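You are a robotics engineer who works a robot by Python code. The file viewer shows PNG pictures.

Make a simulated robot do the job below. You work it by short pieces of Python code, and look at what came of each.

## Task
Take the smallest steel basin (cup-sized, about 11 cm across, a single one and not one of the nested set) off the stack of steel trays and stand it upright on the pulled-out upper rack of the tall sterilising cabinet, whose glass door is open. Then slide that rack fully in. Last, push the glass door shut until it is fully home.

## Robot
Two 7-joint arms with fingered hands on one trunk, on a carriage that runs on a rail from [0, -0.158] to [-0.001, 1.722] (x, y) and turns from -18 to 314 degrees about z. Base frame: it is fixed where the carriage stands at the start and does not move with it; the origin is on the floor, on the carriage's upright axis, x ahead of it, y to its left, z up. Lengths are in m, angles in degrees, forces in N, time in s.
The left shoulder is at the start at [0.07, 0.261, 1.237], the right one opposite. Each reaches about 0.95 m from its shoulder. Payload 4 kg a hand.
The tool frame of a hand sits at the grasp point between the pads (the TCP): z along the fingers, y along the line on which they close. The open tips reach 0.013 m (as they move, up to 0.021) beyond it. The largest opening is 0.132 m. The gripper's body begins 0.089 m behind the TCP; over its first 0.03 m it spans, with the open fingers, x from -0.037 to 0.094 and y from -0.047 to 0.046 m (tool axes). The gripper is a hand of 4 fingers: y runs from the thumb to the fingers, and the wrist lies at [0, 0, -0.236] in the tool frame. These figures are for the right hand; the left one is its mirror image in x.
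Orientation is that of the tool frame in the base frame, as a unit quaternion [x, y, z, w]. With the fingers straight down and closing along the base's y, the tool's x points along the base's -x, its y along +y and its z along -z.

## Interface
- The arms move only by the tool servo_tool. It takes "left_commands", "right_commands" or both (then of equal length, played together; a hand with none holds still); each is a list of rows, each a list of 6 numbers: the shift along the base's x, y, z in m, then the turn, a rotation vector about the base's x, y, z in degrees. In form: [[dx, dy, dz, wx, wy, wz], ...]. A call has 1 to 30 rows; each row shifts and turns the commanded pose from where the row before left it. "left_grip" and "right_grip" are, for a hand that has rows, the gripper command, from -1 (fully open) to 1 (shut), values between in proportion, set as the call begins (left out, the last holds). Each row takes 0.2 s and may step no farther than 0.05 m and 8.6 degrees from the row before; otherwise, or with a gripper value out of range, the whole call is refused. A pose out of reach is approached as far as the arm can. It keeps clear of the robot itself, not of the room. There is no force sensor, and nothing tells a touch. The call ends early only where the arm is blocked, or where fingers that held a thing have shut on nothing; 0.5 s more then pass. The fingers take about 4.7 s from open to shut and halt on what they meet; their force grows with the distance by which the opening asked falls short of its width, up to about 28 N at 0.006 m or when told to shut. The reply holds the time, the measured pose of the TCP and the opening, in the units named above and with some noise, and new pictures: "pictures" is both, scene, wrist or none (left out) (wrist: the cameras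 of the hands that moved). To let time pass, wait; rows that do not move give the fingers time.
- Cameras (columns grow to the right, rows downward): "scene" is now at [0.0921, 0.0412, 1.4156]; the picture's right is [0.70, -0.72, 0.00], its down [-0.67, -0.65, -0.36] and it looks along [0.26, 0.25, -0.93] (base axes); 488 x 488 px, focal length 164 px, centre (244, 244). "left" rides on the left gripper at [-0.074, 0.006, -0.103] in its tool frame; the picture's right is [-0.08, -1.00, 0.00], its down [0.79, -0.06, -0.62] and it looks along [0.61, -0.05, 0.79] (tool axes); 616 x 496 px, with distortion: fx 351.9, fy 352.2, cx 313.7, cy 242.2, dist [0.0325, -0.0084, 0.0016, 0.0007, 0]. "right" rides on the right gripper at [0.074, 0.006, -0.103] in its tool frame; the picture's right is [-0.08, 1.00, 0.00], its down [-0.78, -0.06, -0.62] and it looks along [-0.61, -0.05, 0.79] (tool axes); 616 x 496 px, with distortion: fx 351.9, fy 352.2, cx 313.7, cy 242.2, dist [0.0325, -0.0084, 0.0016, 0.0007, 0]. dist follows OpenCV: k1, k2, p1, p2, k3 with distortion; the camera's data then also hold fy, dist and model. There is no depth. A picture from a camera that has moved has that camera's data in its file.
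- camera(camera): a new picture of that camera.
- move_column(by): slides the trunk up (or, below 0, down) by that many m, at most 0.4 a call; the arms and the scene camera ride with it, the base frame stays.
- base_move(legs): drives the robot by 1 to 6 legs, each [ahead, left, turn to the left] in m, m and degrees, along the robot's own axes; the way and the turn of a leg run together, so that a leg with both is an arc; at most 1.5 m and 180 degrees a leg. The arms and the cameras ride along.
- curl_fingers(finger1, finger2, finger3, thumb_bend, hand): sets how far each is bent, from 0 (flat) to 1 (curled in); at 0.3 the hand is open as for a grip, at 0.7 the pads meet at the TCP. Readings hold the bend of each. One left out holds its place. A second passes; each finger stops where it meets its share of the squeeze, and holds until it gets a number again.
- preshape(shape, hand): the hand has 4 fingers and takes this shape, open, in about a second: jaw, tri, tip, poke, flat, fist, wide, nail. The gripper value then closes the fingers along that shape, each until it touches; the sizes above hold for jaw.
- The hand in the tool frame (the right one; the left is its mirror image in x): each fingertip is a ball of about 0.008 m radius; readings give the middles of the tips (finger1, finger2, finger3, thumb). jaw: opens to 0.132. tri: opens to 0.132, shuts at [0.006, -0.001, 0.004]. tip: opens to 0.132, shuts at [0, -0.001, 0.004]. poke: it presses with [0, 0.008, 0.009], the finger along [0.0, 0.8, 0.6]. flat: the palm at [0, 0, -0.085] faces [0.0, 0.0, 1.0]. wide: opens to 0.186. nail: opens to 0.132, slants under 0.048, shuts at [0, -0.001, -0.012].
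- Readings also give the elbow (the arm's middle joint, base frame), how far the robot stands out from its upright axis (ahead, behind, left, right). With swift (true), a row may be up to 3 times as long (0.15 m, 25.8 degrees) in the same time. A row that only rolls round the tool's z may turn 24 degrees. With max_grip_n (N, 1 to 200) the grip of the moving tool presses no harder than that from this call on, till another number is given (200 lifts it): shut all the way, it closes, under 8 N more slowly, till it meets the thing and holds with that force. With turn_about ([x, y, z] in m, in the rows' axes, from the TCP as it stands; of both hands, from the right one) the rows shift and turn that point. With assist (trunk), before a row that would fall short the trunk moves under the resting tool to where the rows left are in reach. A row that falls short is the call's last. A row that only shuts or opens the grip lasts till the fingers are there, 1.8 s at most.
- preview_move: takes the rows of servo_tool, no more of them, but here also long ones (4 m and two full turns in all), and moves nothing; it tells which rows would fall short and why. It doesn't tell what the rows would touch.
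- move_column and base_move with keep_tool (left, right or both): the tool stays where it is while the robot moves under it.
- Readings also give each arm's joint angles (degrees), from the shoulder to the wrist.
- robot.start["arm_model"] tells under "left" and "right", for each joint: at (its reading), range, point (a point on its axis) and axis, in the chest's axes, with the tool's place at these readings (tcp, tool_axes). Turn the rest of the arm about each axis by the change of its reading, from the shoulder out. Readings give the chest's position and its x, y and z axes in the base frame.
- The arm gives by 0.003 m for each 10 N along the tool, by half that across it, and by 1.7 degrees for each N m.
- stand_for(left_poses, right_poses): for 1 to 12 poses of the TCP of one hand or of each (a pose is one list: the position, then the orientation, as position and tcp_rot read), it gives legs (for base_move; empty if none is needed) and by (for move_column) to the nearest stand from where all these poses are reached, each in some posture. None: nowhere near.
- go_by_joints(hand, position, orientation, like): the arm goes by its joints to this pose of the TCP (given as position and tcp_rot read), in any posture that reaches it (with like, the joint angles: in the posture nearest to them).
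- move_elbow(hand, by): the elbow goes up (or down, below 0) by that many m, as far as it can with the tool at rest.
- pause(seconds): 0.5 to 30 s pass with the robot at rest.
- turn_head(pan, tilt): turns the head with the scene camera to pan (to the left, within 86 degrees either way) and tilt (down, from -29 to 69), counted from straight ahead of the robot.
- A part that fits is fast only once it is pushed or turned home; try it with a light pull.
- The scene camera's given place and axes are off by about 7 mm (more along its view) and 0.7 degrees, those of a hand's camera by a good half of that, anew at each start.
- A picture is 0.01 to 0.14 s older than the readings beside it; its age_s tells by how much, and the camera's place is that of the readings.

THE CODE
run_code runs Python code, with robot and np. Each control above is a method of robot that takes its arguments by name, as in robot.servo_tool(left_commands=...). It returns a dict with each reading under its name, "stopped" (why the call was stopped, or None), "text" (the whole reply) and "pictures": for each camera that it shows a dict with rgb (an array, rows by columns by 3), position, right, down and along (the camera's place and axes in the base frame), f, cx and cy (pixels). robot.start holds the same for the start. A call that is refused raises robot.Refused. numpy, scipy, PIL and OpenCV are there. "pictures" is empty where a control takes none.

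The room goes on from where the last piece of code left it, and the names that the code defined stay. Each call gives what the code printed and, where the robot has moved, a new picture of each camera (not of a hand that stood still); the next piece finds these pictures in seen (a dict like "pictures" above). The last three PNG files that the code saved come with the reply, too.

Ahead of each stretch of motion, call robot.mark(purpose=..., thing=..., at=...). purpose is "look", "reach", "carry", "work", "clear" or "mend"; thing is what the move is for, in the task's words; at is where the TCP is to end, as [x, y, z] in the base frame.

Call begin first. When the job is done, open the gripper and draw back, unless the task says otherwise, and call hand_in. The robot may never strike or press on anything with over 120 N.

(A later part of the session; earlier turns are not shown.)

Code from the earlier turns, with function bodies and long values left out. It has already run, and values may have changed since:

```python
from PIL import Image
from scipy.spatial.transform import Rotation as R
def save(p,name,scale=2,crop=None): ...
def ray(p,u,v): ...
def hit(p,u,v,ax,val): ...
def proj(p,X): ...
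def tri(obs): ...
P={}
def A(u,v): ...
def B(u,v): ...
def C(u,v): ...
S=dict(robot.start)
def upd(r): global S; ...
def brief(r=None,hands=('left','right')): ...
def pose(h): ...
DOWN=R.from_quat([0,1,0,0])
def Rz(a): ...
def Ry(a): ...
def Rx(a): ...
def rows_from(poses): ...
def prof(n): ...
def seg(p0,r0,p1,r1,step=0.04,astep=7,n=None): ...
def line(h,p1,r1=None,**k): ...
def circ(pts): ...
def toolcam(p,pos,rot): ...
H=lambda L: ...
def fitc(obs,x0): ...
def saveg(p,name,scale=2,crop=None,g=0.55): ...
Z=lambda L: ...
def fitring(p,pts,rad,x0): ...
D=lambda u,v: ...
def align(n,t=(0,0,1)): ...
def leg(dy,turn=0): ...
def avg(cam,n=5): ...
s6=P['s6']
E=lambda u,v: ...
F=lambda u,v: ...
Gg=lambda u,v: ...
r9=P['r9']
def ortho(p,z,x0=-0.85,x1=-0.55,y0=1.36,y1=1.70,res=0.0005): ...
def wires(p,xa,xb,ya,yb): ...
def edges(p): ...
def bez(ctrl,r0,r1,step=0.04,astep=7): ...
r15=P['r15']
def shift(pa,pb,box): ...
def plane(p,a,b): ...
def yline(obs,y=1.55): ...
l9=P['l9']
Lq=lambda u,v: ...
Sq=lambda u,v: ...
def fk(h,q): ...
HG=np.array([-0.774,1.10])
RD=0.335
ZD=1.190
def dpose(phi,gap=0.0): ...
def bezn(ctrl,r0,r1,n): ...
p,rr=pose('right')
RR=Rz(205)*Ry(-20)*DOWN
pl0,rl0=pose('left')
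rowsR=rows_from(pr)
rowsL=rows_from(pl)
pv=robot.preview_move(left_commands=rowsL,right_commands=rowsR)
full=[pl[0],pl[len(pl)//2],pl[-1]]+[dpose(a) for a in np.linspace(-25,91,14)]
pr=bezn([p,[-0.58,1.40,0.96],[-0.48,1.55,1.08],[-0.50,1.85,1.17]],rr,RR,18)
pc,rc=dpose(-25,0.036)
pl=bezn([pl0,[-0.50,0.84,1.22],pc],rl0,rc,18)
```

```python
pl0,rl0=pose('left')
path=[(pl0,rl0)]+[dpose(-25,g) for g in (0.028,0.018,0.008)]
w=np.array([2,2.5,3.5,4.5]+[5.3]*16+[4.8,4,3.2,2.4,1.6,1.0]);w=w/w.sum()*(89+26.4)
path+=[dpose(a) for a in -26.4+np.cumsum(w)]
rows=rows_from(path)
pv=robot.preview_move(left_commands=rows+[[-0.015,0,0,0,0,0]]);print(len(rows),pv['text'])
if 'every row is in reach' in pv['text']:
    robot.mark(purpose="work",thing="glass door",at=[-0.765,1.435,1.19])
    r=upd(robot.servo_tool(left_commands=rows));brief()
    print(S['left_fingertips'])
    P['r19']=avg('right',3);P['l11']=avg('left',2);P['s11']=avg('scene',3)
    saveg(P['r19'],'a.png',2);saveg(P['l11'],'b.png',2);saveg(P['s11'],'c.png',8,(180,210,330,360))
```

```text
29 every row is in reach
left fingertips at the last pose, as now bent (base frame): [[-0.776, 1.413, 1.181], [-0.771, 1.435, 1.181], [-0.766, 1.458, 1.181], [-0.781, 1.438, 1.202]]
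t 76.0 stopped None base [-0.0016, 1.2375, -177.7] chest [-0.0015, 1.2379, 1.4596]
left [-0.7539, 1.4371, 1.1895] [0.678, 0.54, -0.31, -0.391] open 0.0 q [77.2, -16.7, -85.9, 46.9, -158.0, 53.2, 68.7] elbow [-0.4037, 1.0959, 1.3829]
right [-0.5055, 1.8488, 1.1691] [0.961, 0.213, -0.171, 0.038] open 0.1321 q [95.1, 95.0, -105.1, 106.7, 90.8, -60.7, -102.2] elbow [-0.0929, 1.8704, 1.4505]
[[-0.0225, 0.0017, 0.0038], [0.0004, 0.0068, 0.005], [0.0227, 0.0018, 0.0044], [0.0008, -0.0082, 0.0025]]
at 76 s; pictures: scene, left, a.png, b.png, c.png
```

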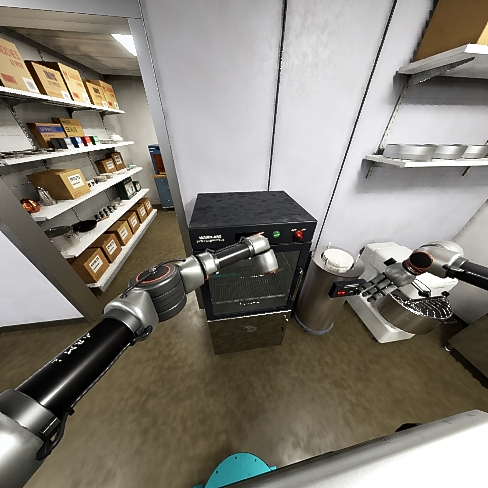

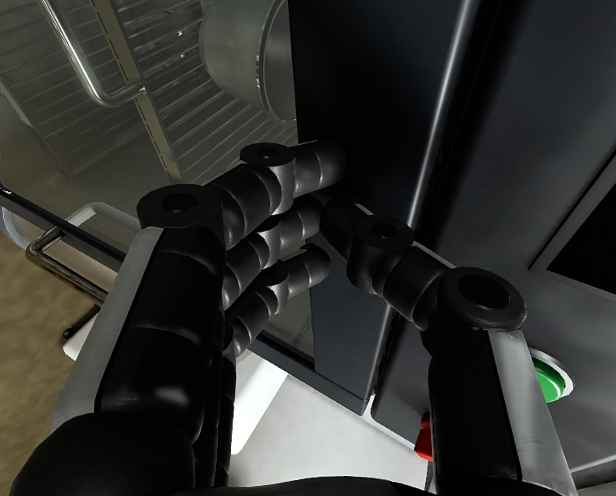

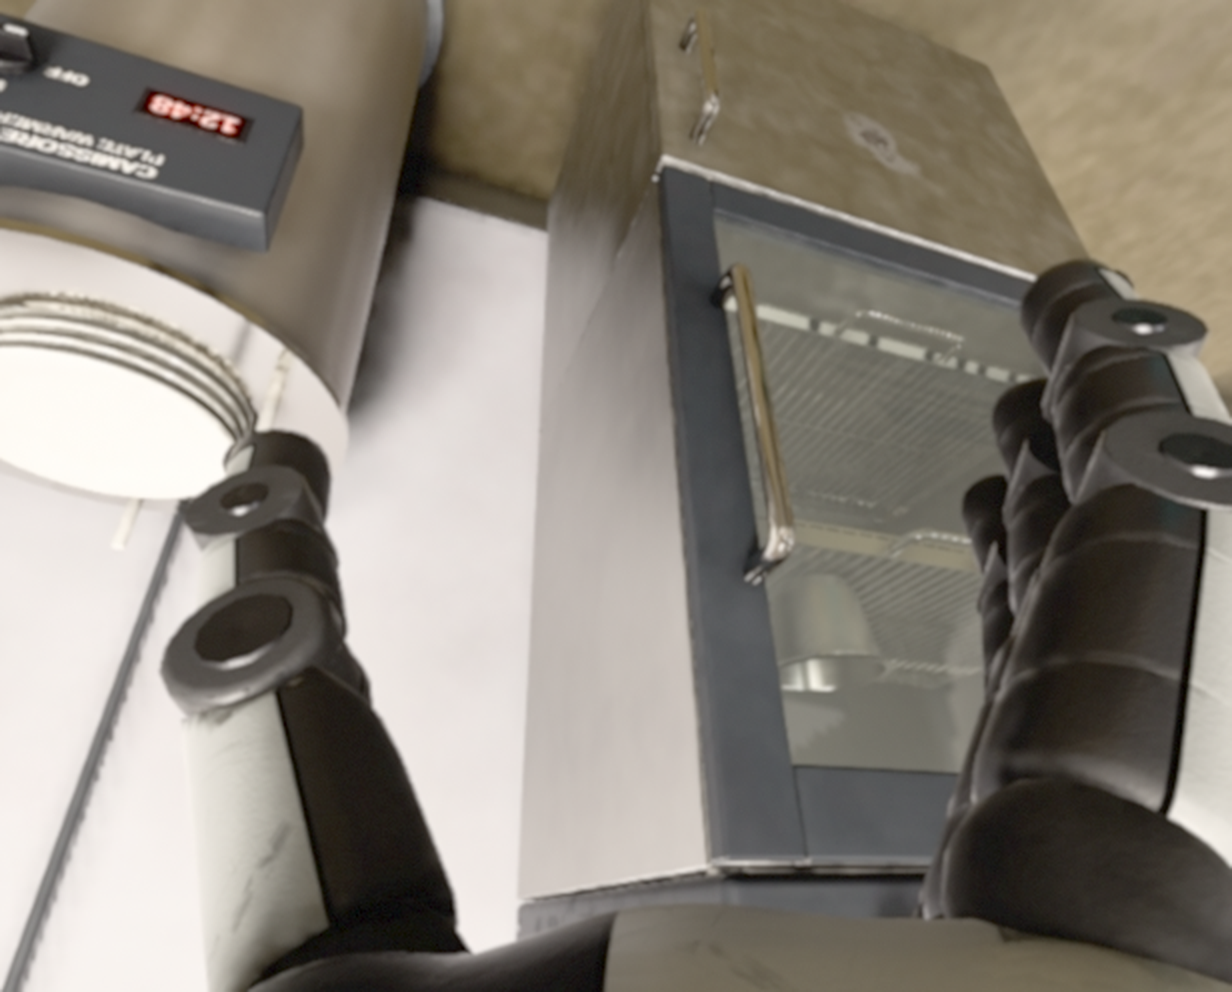

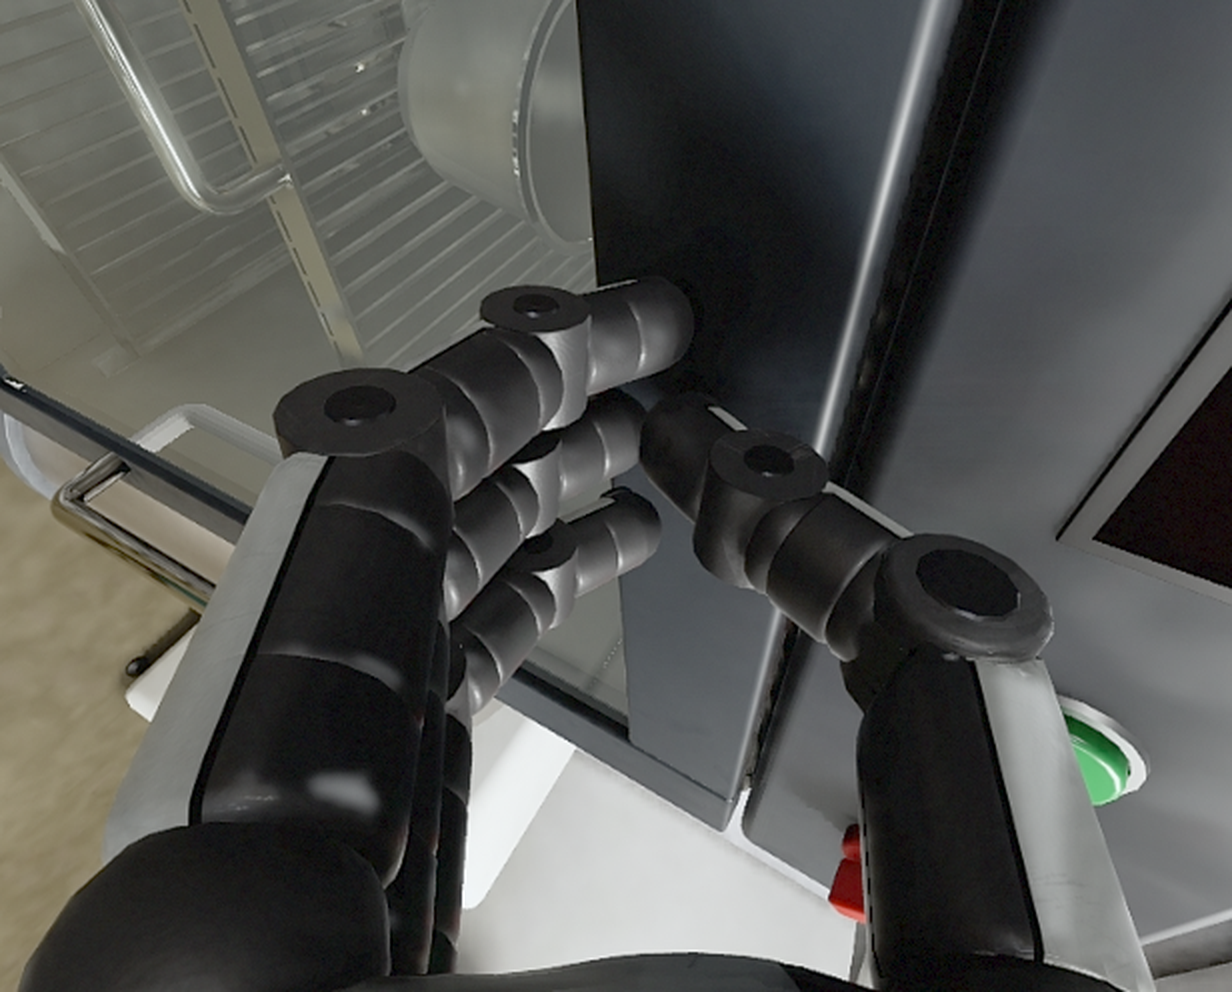

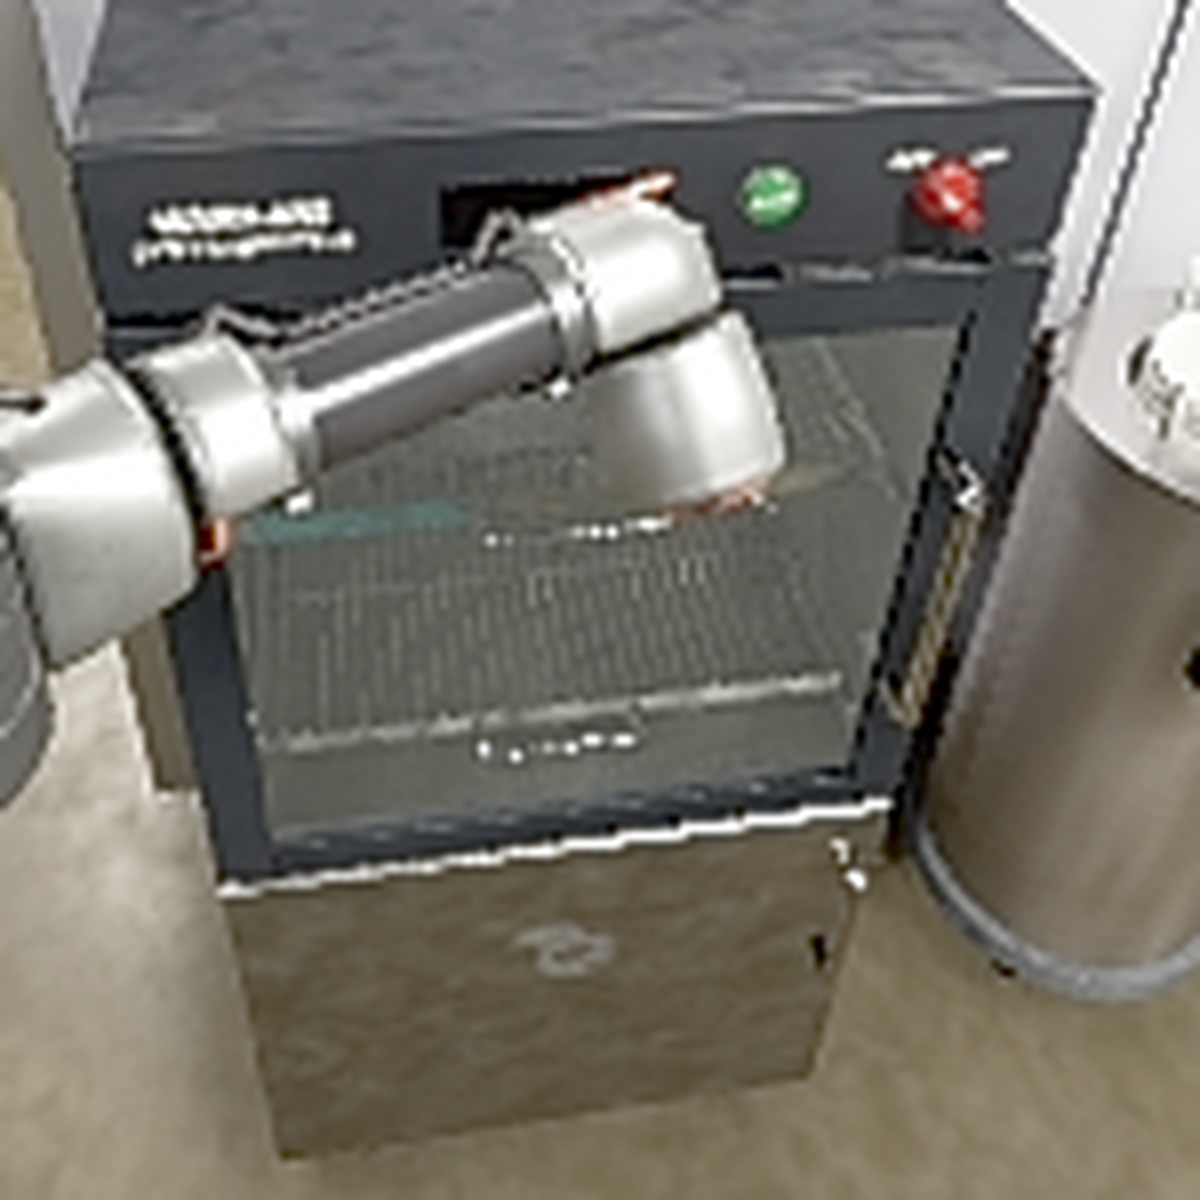

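```python
robot.mark(purpose="work",thing="glass door",at=[-0.766,1.437,1.19])
r=upd(robot.servo_tool(left_commands=[[-0.005,0,0,0,0,0],[-0.004,0,0,0,0,0],[-0.003,0,0,0,0,0]]));brief(hands=['left'])
print(S['left_fingertips'])
P['r20']=avg('right',3);P['l12']=avg('left',2)
for n,b in dict(door_top=(365,360,450,425),door_handle=(355,240,405,300),lower_door=(325,0,470,75),header=(255,437,450,460)).items():
    print(n,shift(P['r19'],P['r20'],b))
for n,b in dict(door_corner=(300,340,366,410),display=(520,200,616,300),rail=(280,0,310,130)).items():
    print(n,shift(P['l11'],P['l12'],b))
saveg(P['r20'],'a.png',2);saveg(P['l12'],'b.png',2)
```

```text
t 77.1 stopped None base [-0.0016, 1.2375, -177.7] chest [0.0029, 1.2376, 1.4584]
left [-0.7569, 1.4374, 1.1905] [0.675, 0.547, -0.308, -0.388] open 0.0 q [79.2, -18.4, -89.2, 43.0, -153.7, 51.3, 69.6] elbow [-0.407, 1.1055, 1.3916]
[[-0.0232, 0.0033, 0.0036], [0.0005, 0.0096, 0.0071], [0.0225, -0.0106, -0.0015], [0.0005, 0.0016, -0.0002]]
door_top (array([-2.4382, -2.5973], dtype=float32), 0.983)
door_handle (array([-1.9585, -1.3249], dtype=float32), 0.986)
lower_door (array([-0.6408, -0.5293], dtype=float32), 0.925)
header (array([-0.871, -2.982], dtype=float32), 0.99)
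door_corner (array([-5.0665,  3.9295], dtype=float32), 0.997)
display (array([-5.6791,  6.5341], dtype=float32), 0.998)
rail (array([-4.5393,  3.2234], dtype=float32), 0.993)
at 77 s; pictures: scene, right, a.png, b.png
```

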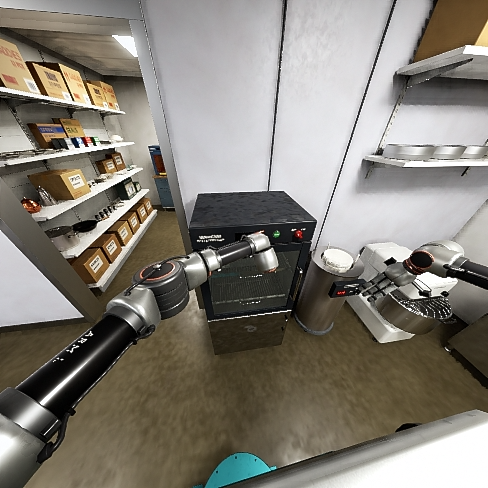

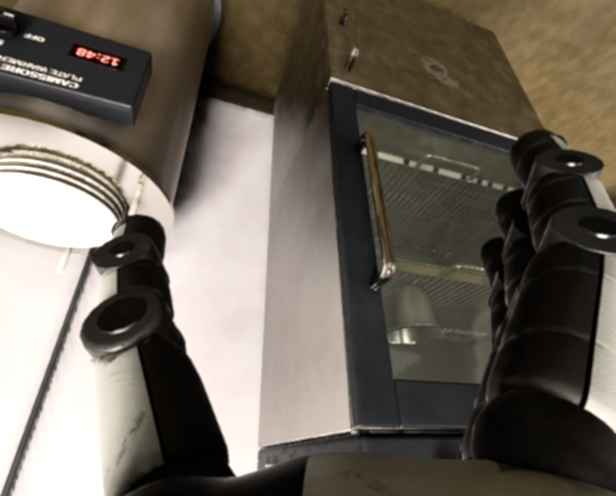

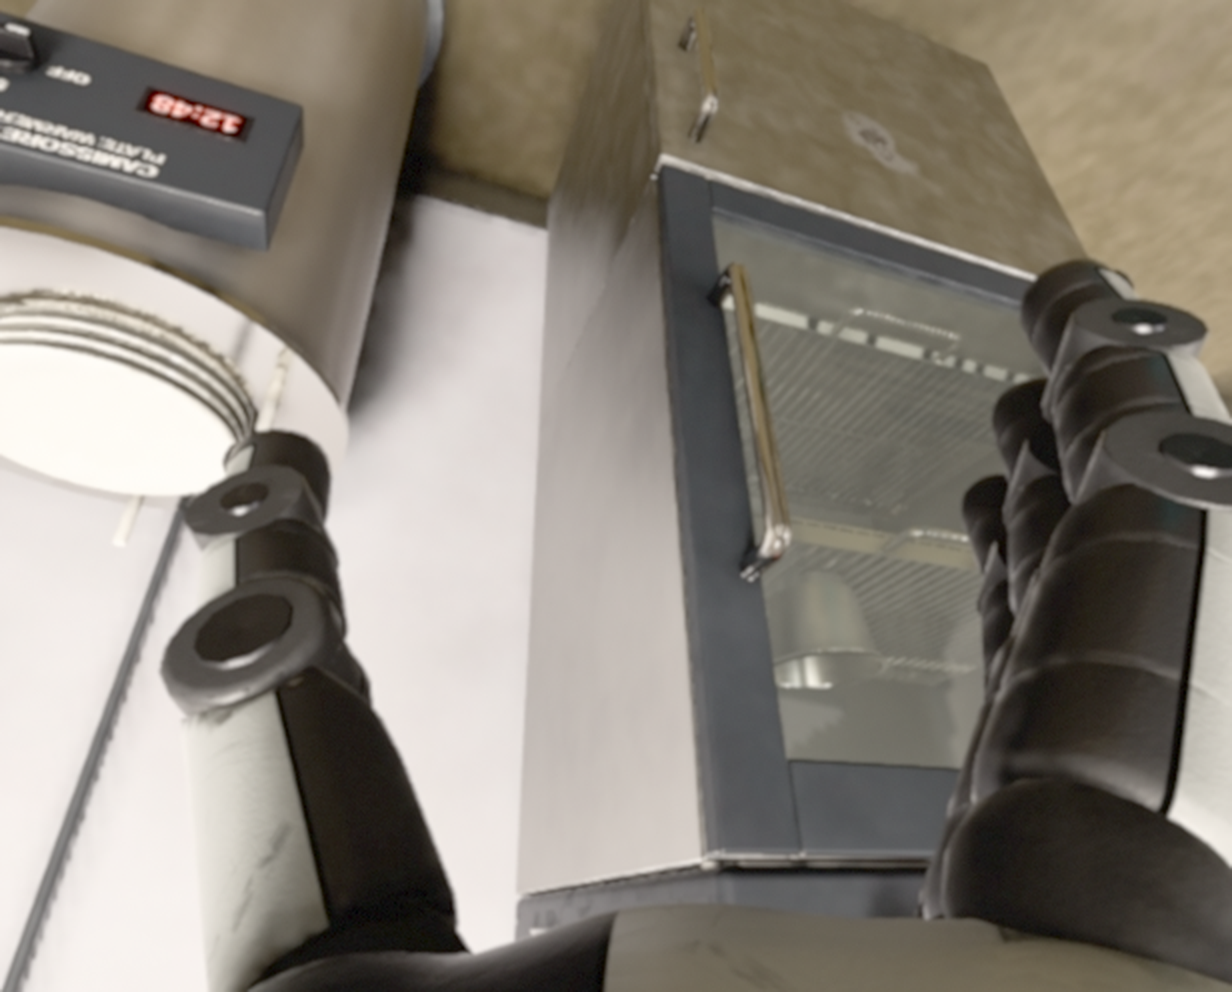

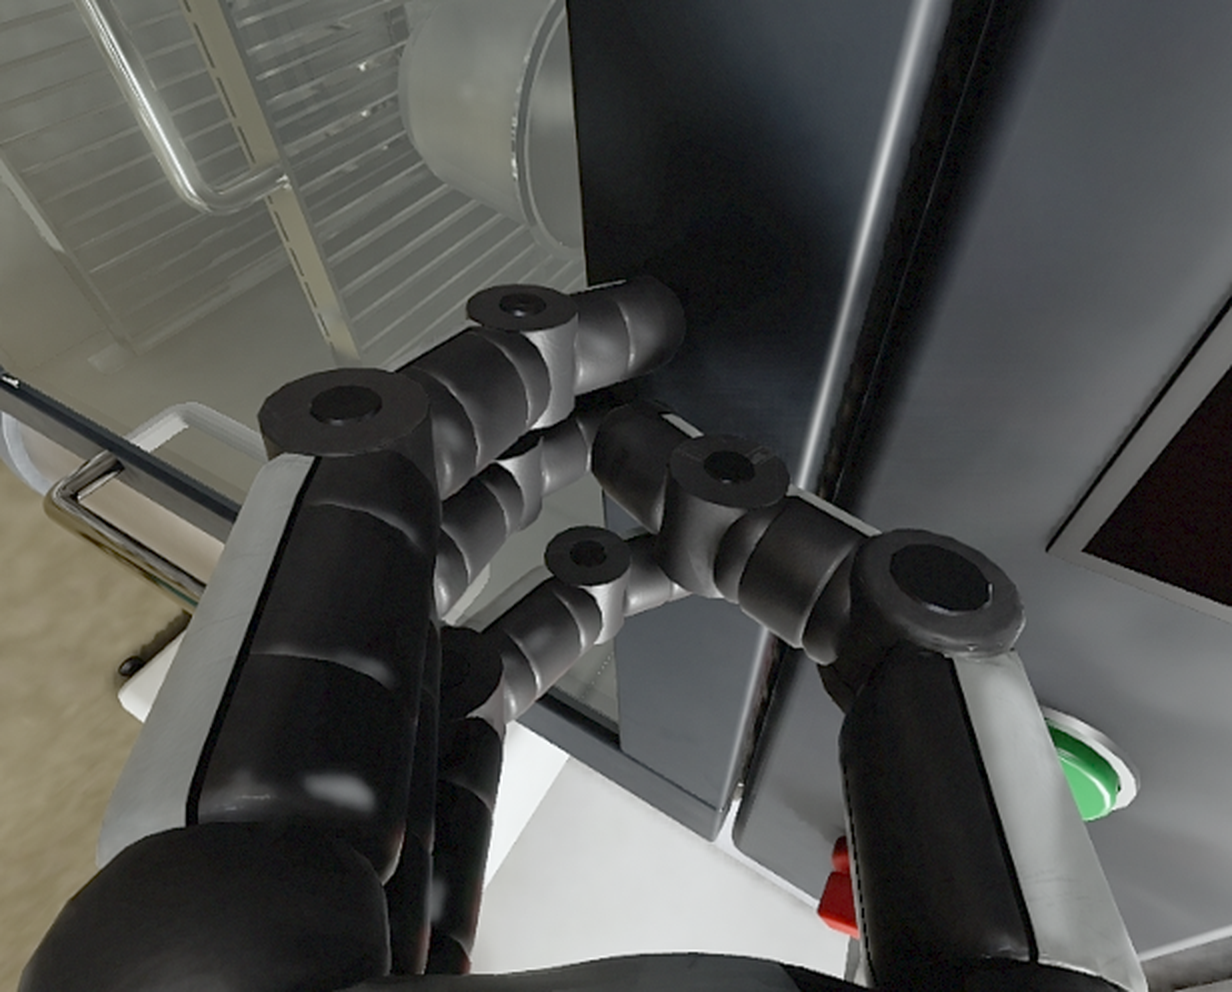

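```python
P['r20']=avg('right',8);P['l12']=avg('left',6)
saveg(P['l12'],'a.png',10,(300,360,420,460))
saveg(P['r20'],'b.png',12,(320,400,420,460))
def crop(p,box,s,g=0.55):
    im=Image.fromarray((255*(np.asarray(p['rgb'])/255.)**g).astype(np.uint8)).crop(box);return np.array(im.resize((im.width*s,im.height*s),Image.LANCZOS))
Image.fromarray(np.vstack([crop(P['r18'],(310,60,530,160),6),crop(P['r20'],(310,60,530,160),6)])).save('c.png')
```

```text
at 77 s; pictures: a.png, b.png, c.png
```

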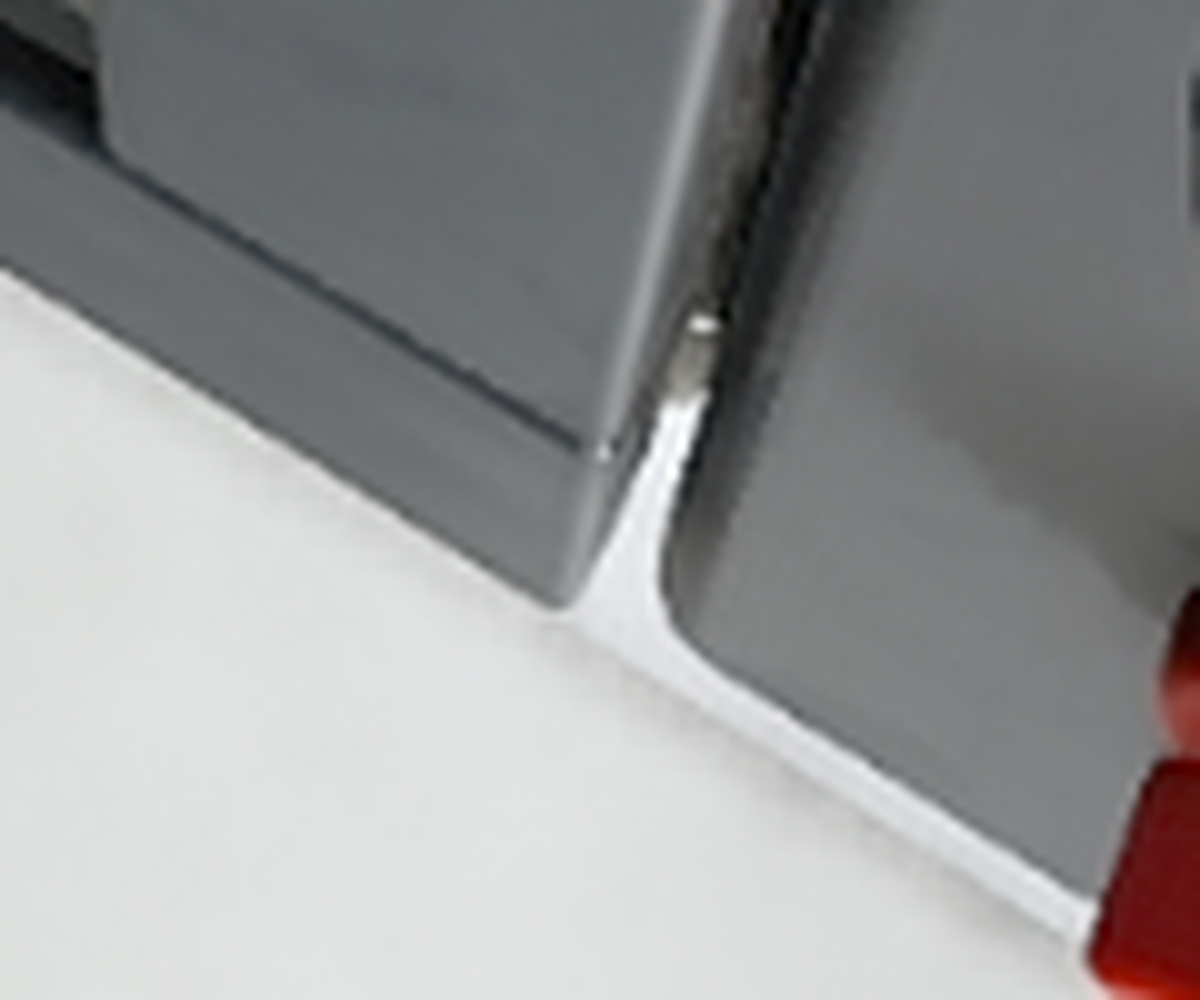

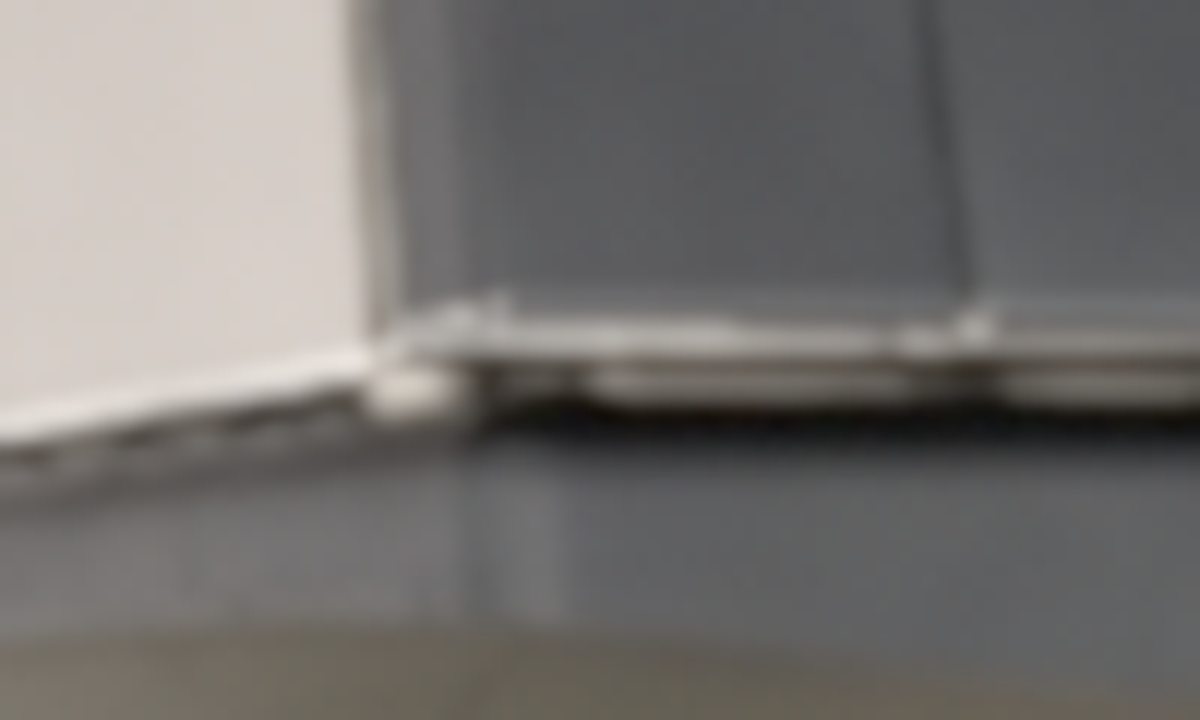

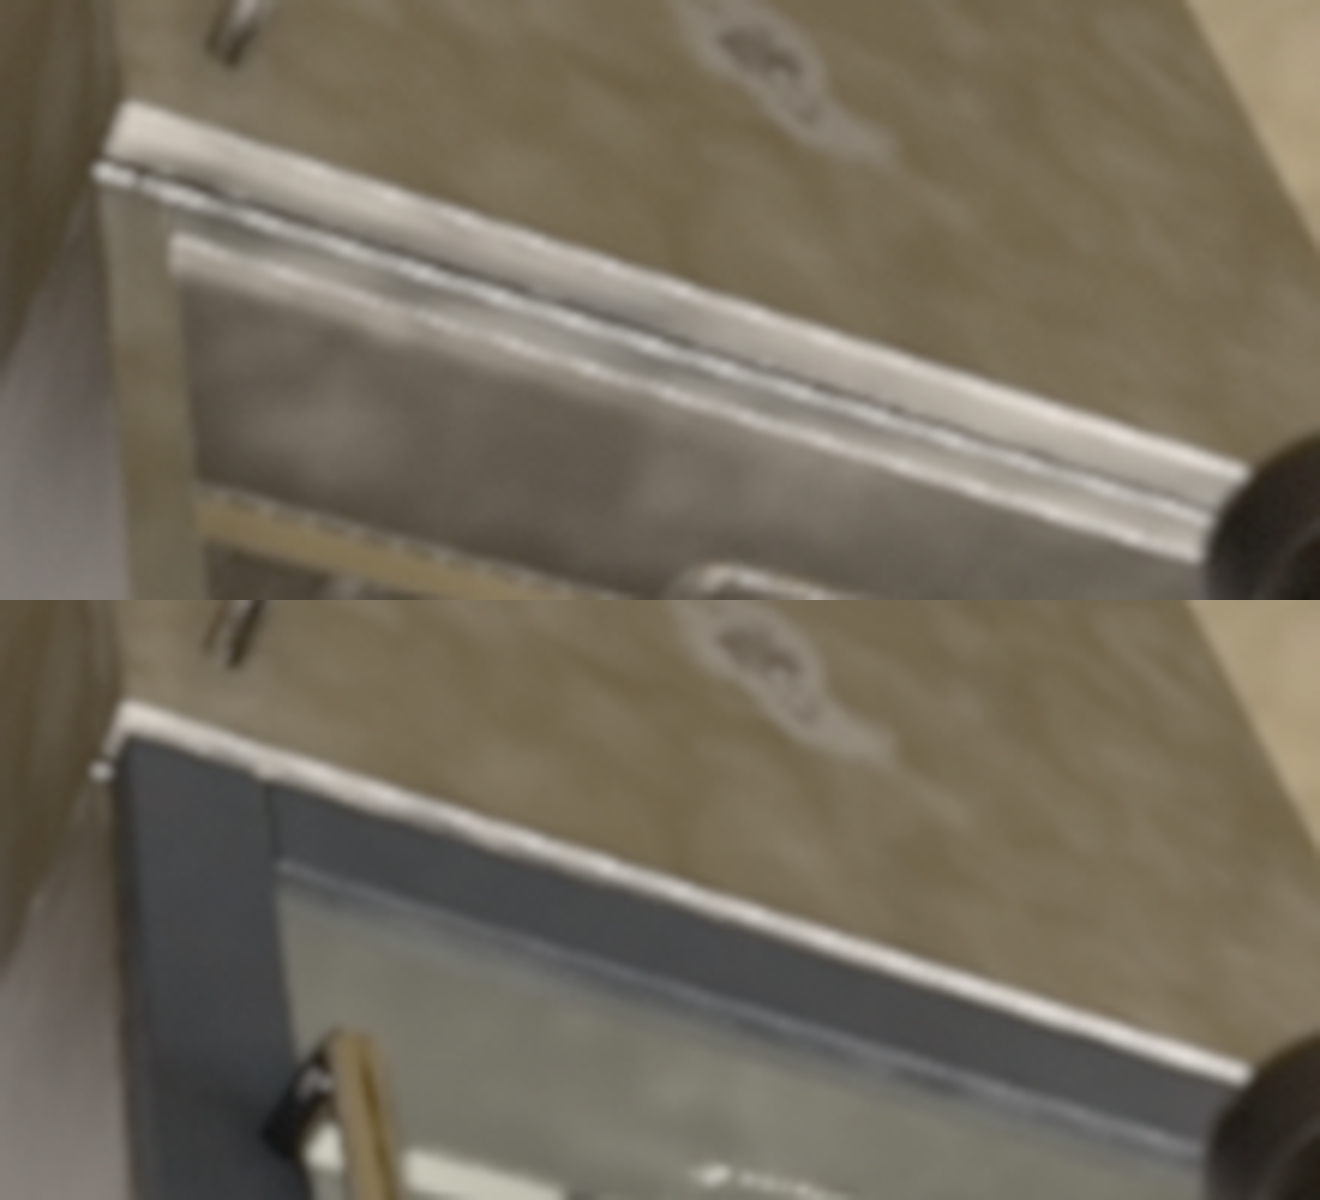

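```python
p,rl=pose('left')
end=[-0.55,1.28,1.22]
path=bez([p,[-0.62,1.42,1.195],end],rl,rl,step=0.035)
rows=rows_from(path)
pv=robot.preview_move(left_commands=rows);print(len(rows),pv['text'])
if 'every row is in reach' in pv['text']:
    robot.mark(purpose="clear",thing="glass door",at=end)
    r=upd(robot.servo_tool(left_commands=rows,left_grip=-1));brief()
    P['r21']=avg('right',6);P['l13']=avg('left',2);P['s12']=avg('scene',3)
    for n,b in dict(door_top=(365,360,450,425),door_handle=(355,240,405,300),lower_door=(325,0,470,75),header=(255,437,450,460)).items():
        print(n,shift(P['r19'],P['r21'],b),shift(P['r20'],P['r21'],b))
    Image.fromarray(np.vstack([crop(P['r20'],(310,60,530,160),6),crop(P['r21'],(310,60,530,160),6)])).save('a.png')
    saveg(P['l13'],'b.png',2);saveg(P['s12'],'c.png',8,(180,210,330,360))
```

```text
10 every row is in reach
left fingertips at the last pose, as now bent (base frame): [[-0.566, 1.256, 1.214], [-0.56, 1.278, 1.207], [-0.557, 1.301, 1.229], [-0.558, 1.277, 1.219]]
t 79.5 stopped None base [-0.0016, 1.2375, -177.7] chest [-0.0005, 1.2382, 1.4547]
left [-0.56, 1.2759, 1.2212] [0.678, 0.539, -0.309, -0.392] open 0.132 q [88.6, 11.3, -98.7, 115.3, -155.3, 85.4, 96.2] elbow [-0.4313, 0.9167, 1.4392]
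right [-0.5066, 1.8485, 1.1685] [0.961, 0.213, -0.172, 0.037] open 0.1321 q [95.4, 95.2, -104.6, 106.8, 91.0, -61.5, -102.2] elbow [-0.0942, 1.8696, 1.4452]
door_top (array([-0.6788, -0.7764], dtype=float32), 0.997) (array([1.6887, 1.7803], dtype=float32), 0.995)
door_handle (array([-0.7189, -0.4986], dtype=float32), 0.985) (array([1.2283, 0.7666], dtype=float32), 0.986)
lower_door (array([-0.2698, -0.2253], dtype=float32), 0.909) (array([0.2606, 0.1797], dtype=float32), 0.924)
header (array([-0.1642, -0.6516], dtype=float32), 0.996) (array([0.3303, 2.4377], dtype=float32), 0.983)
at 80 s; pictures: scene, right, left, a.png, b.png, c.png
```

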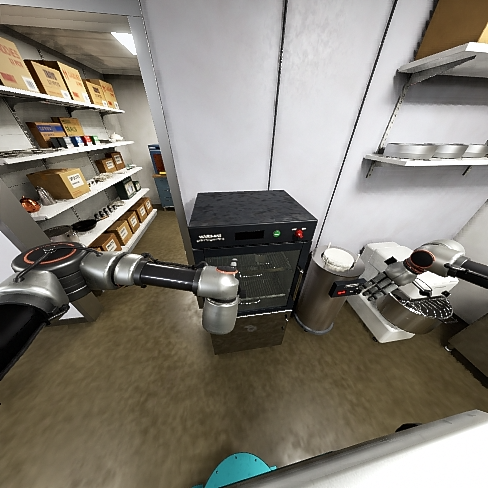

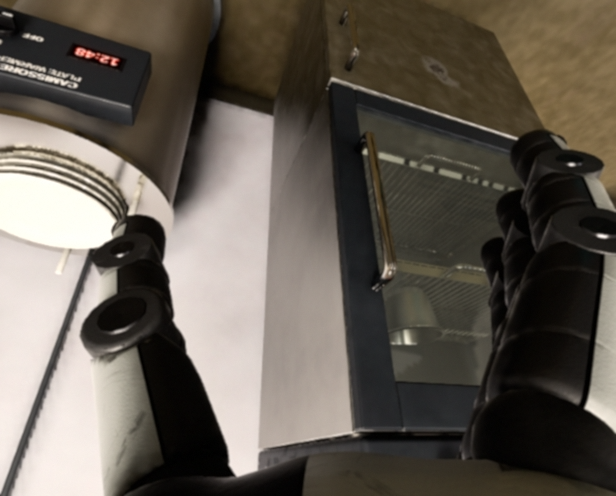

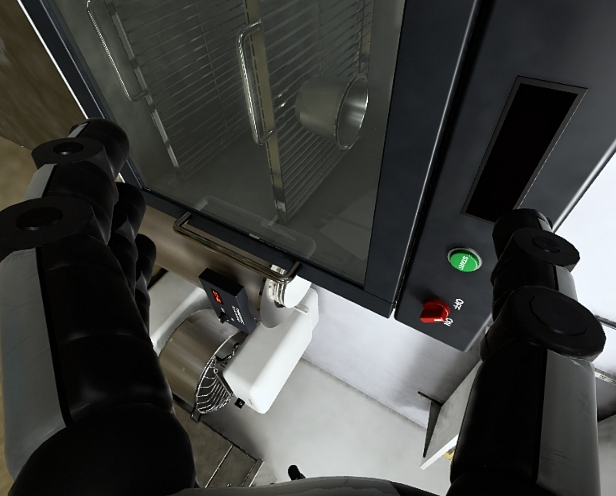

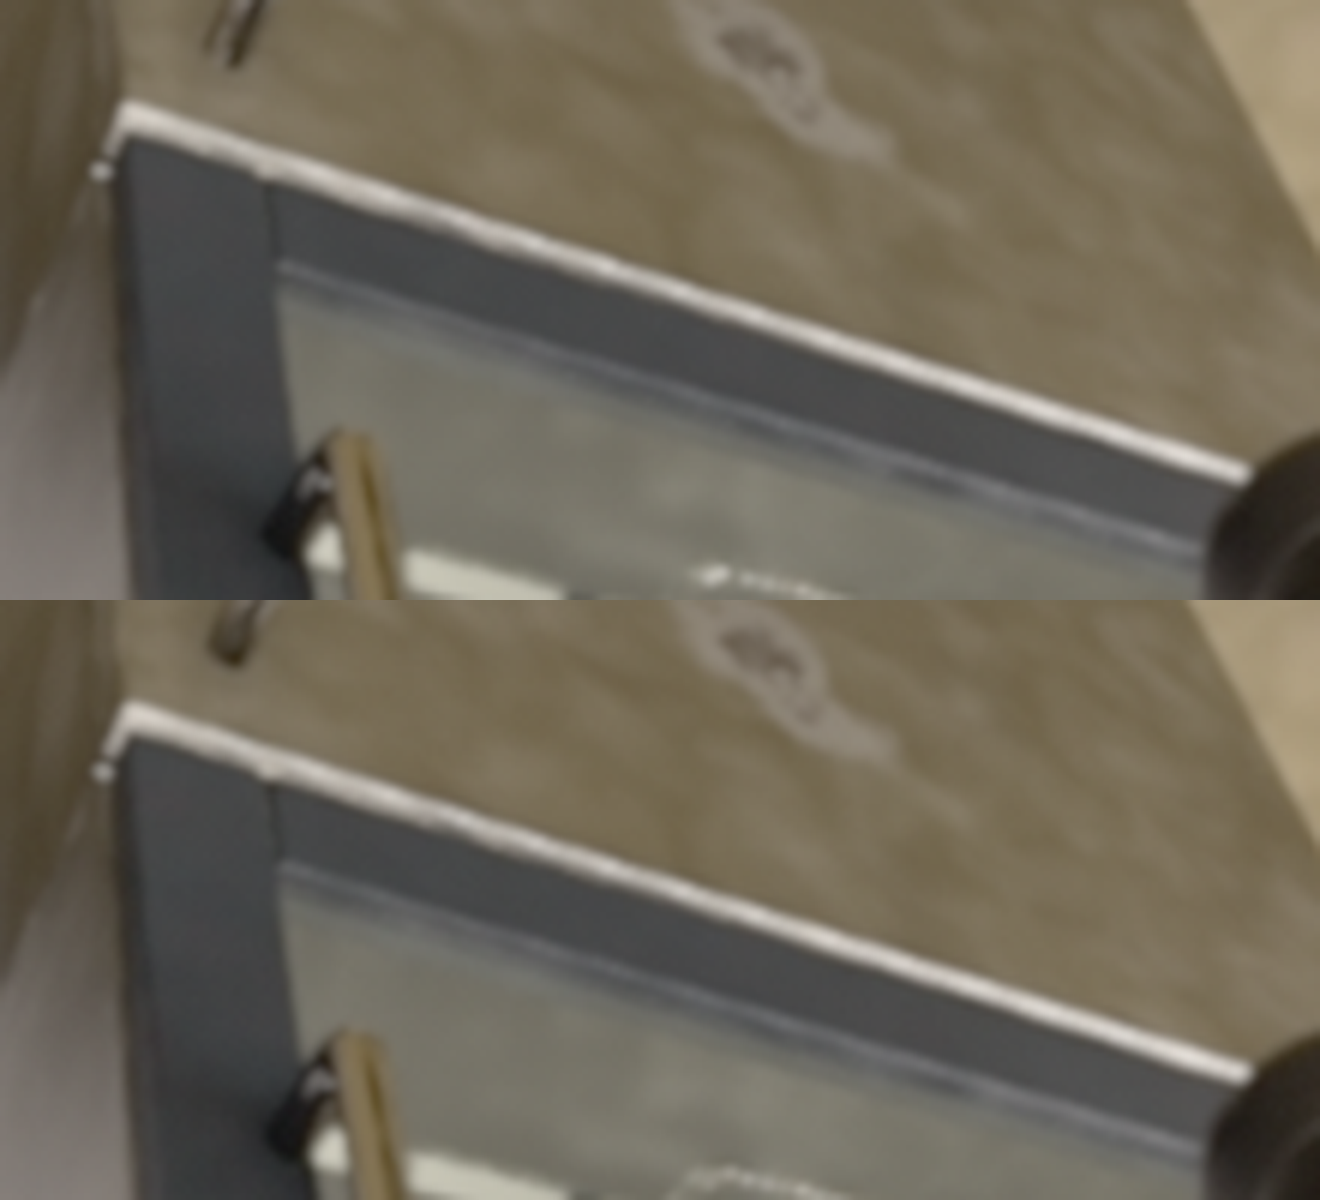

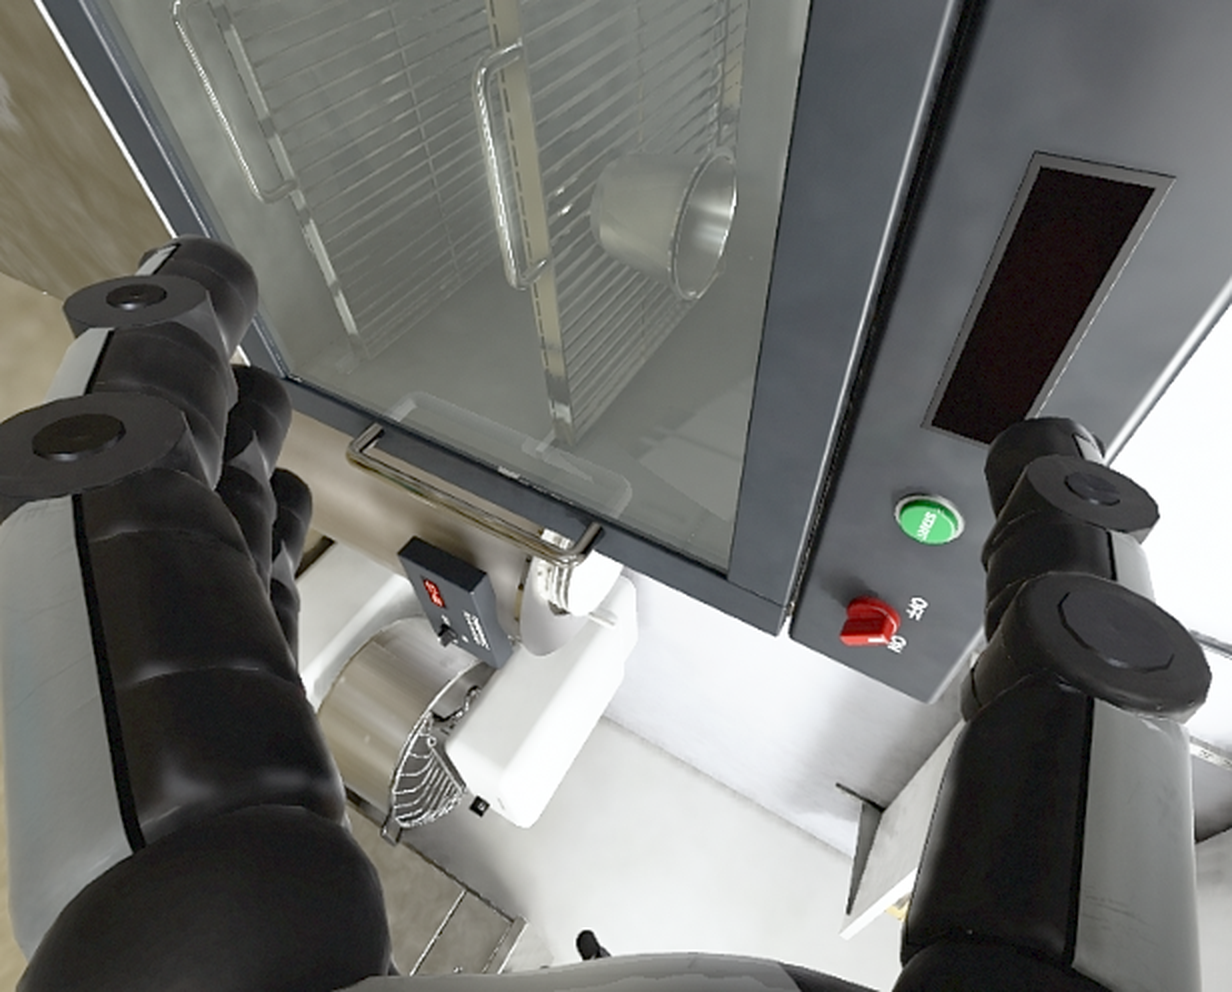

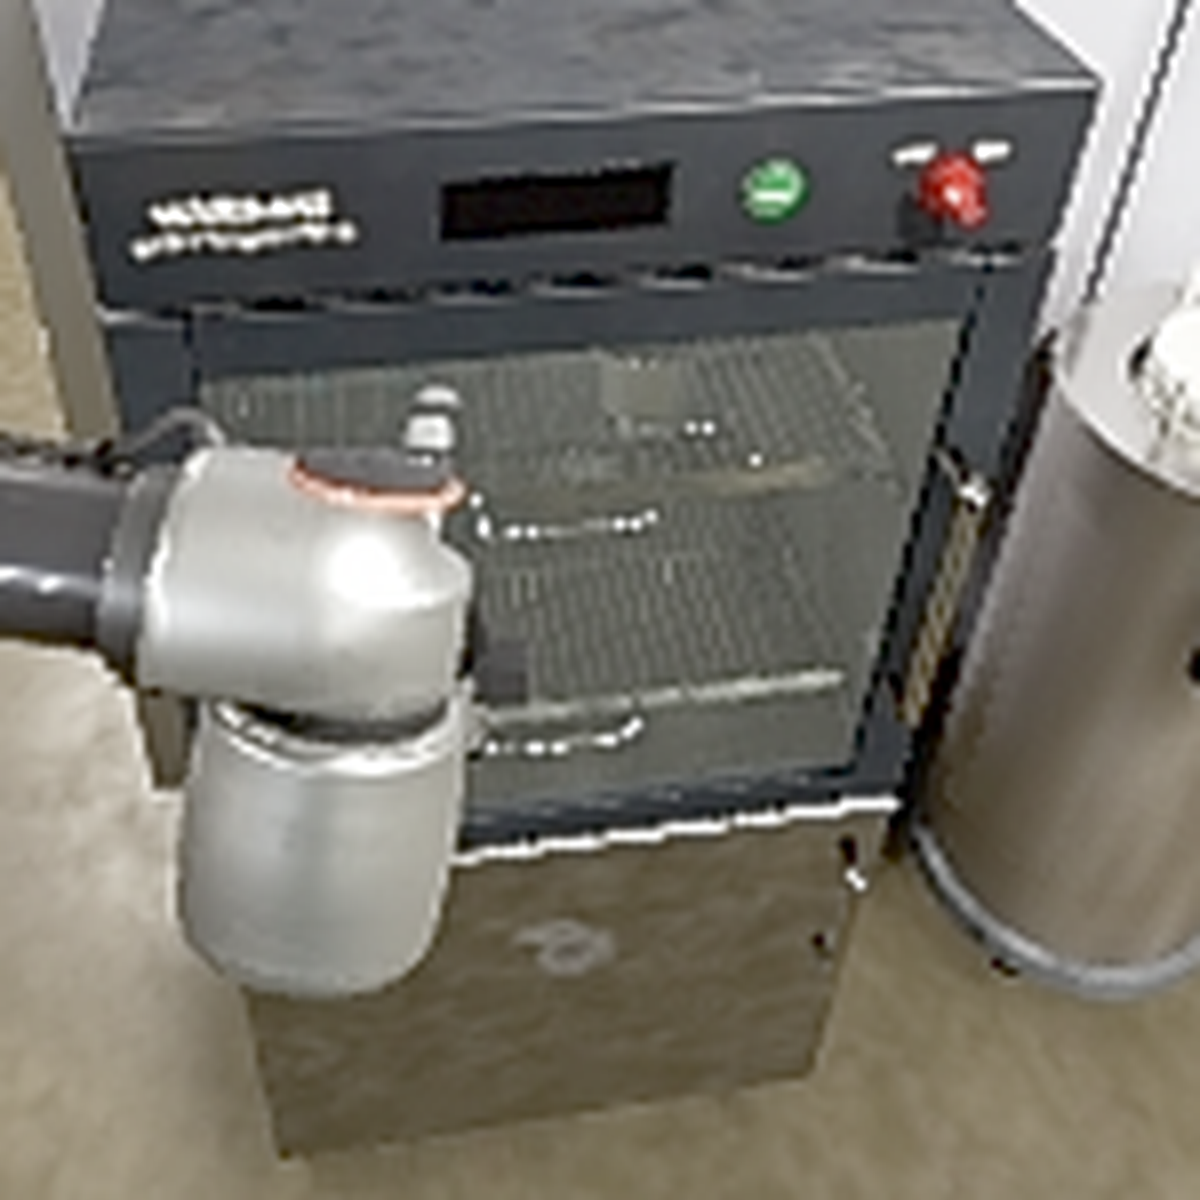

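```python
p=P['r21'];g=np.asarray(p['rgb'],float).mean(2)
up=[];lo=[]
for u in range(336,512,4):
    v0=int(round(79.5+(u-332)*(138.7-79.5)/(517-332)));s=g[v0-7:v0+8,u];d=np.diff(s)
    for sign,L in((1,up),(-1,lo)):
        w=np.clip(sign*d-0.4*(sign*d).max(),0,None);L.append((u+.5,v0-7+1+(w*np.arange(len(d))).sum()/w.sum()))
for n,L,z in(('lower door top edge',up,0.613),('glass door bottom edge',lo,0.628)):
    X=np.array([hit(p,u,v,2,z) for u,v in L]);k=np.polyfit(X[:,1],X[:,0],1)
    print(n,'angle',round(np.degrees(np.arctan(k[0])),2),'y',X[:,1].min().round(3),X[:,1].max().round(3),'x',X[:,0].mean().round(4))
l13=P['l13']
print('upper handle',hit(l13,492/2,175/2,2,0.969),'lower handle',hit(l13,212/2,105/2,2,0.713))
print('upper corner',hit(l13,517/2,283/2,1,1.472),'lower corner',hit(l13,262/2,197/2,1,1.472))
```

```text
lower door top edge angle -0.52 y 1.254 1.683 x -0.7732
glass door bottom edge angle -0.63 y 1.262 1.684 x -0.7713
upper handle [-0.8143  1.3897  0.969 ] lower handle [-0.8091  1.3915  0.713 ]
upper corner [-0.822   1.472   0.9667] lower corner [-0.8239  1.472   0.6985]
at 80 s; pictures: none, as the robot has not moved
```

Request:
hand_in()

```text
Handed in.
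```

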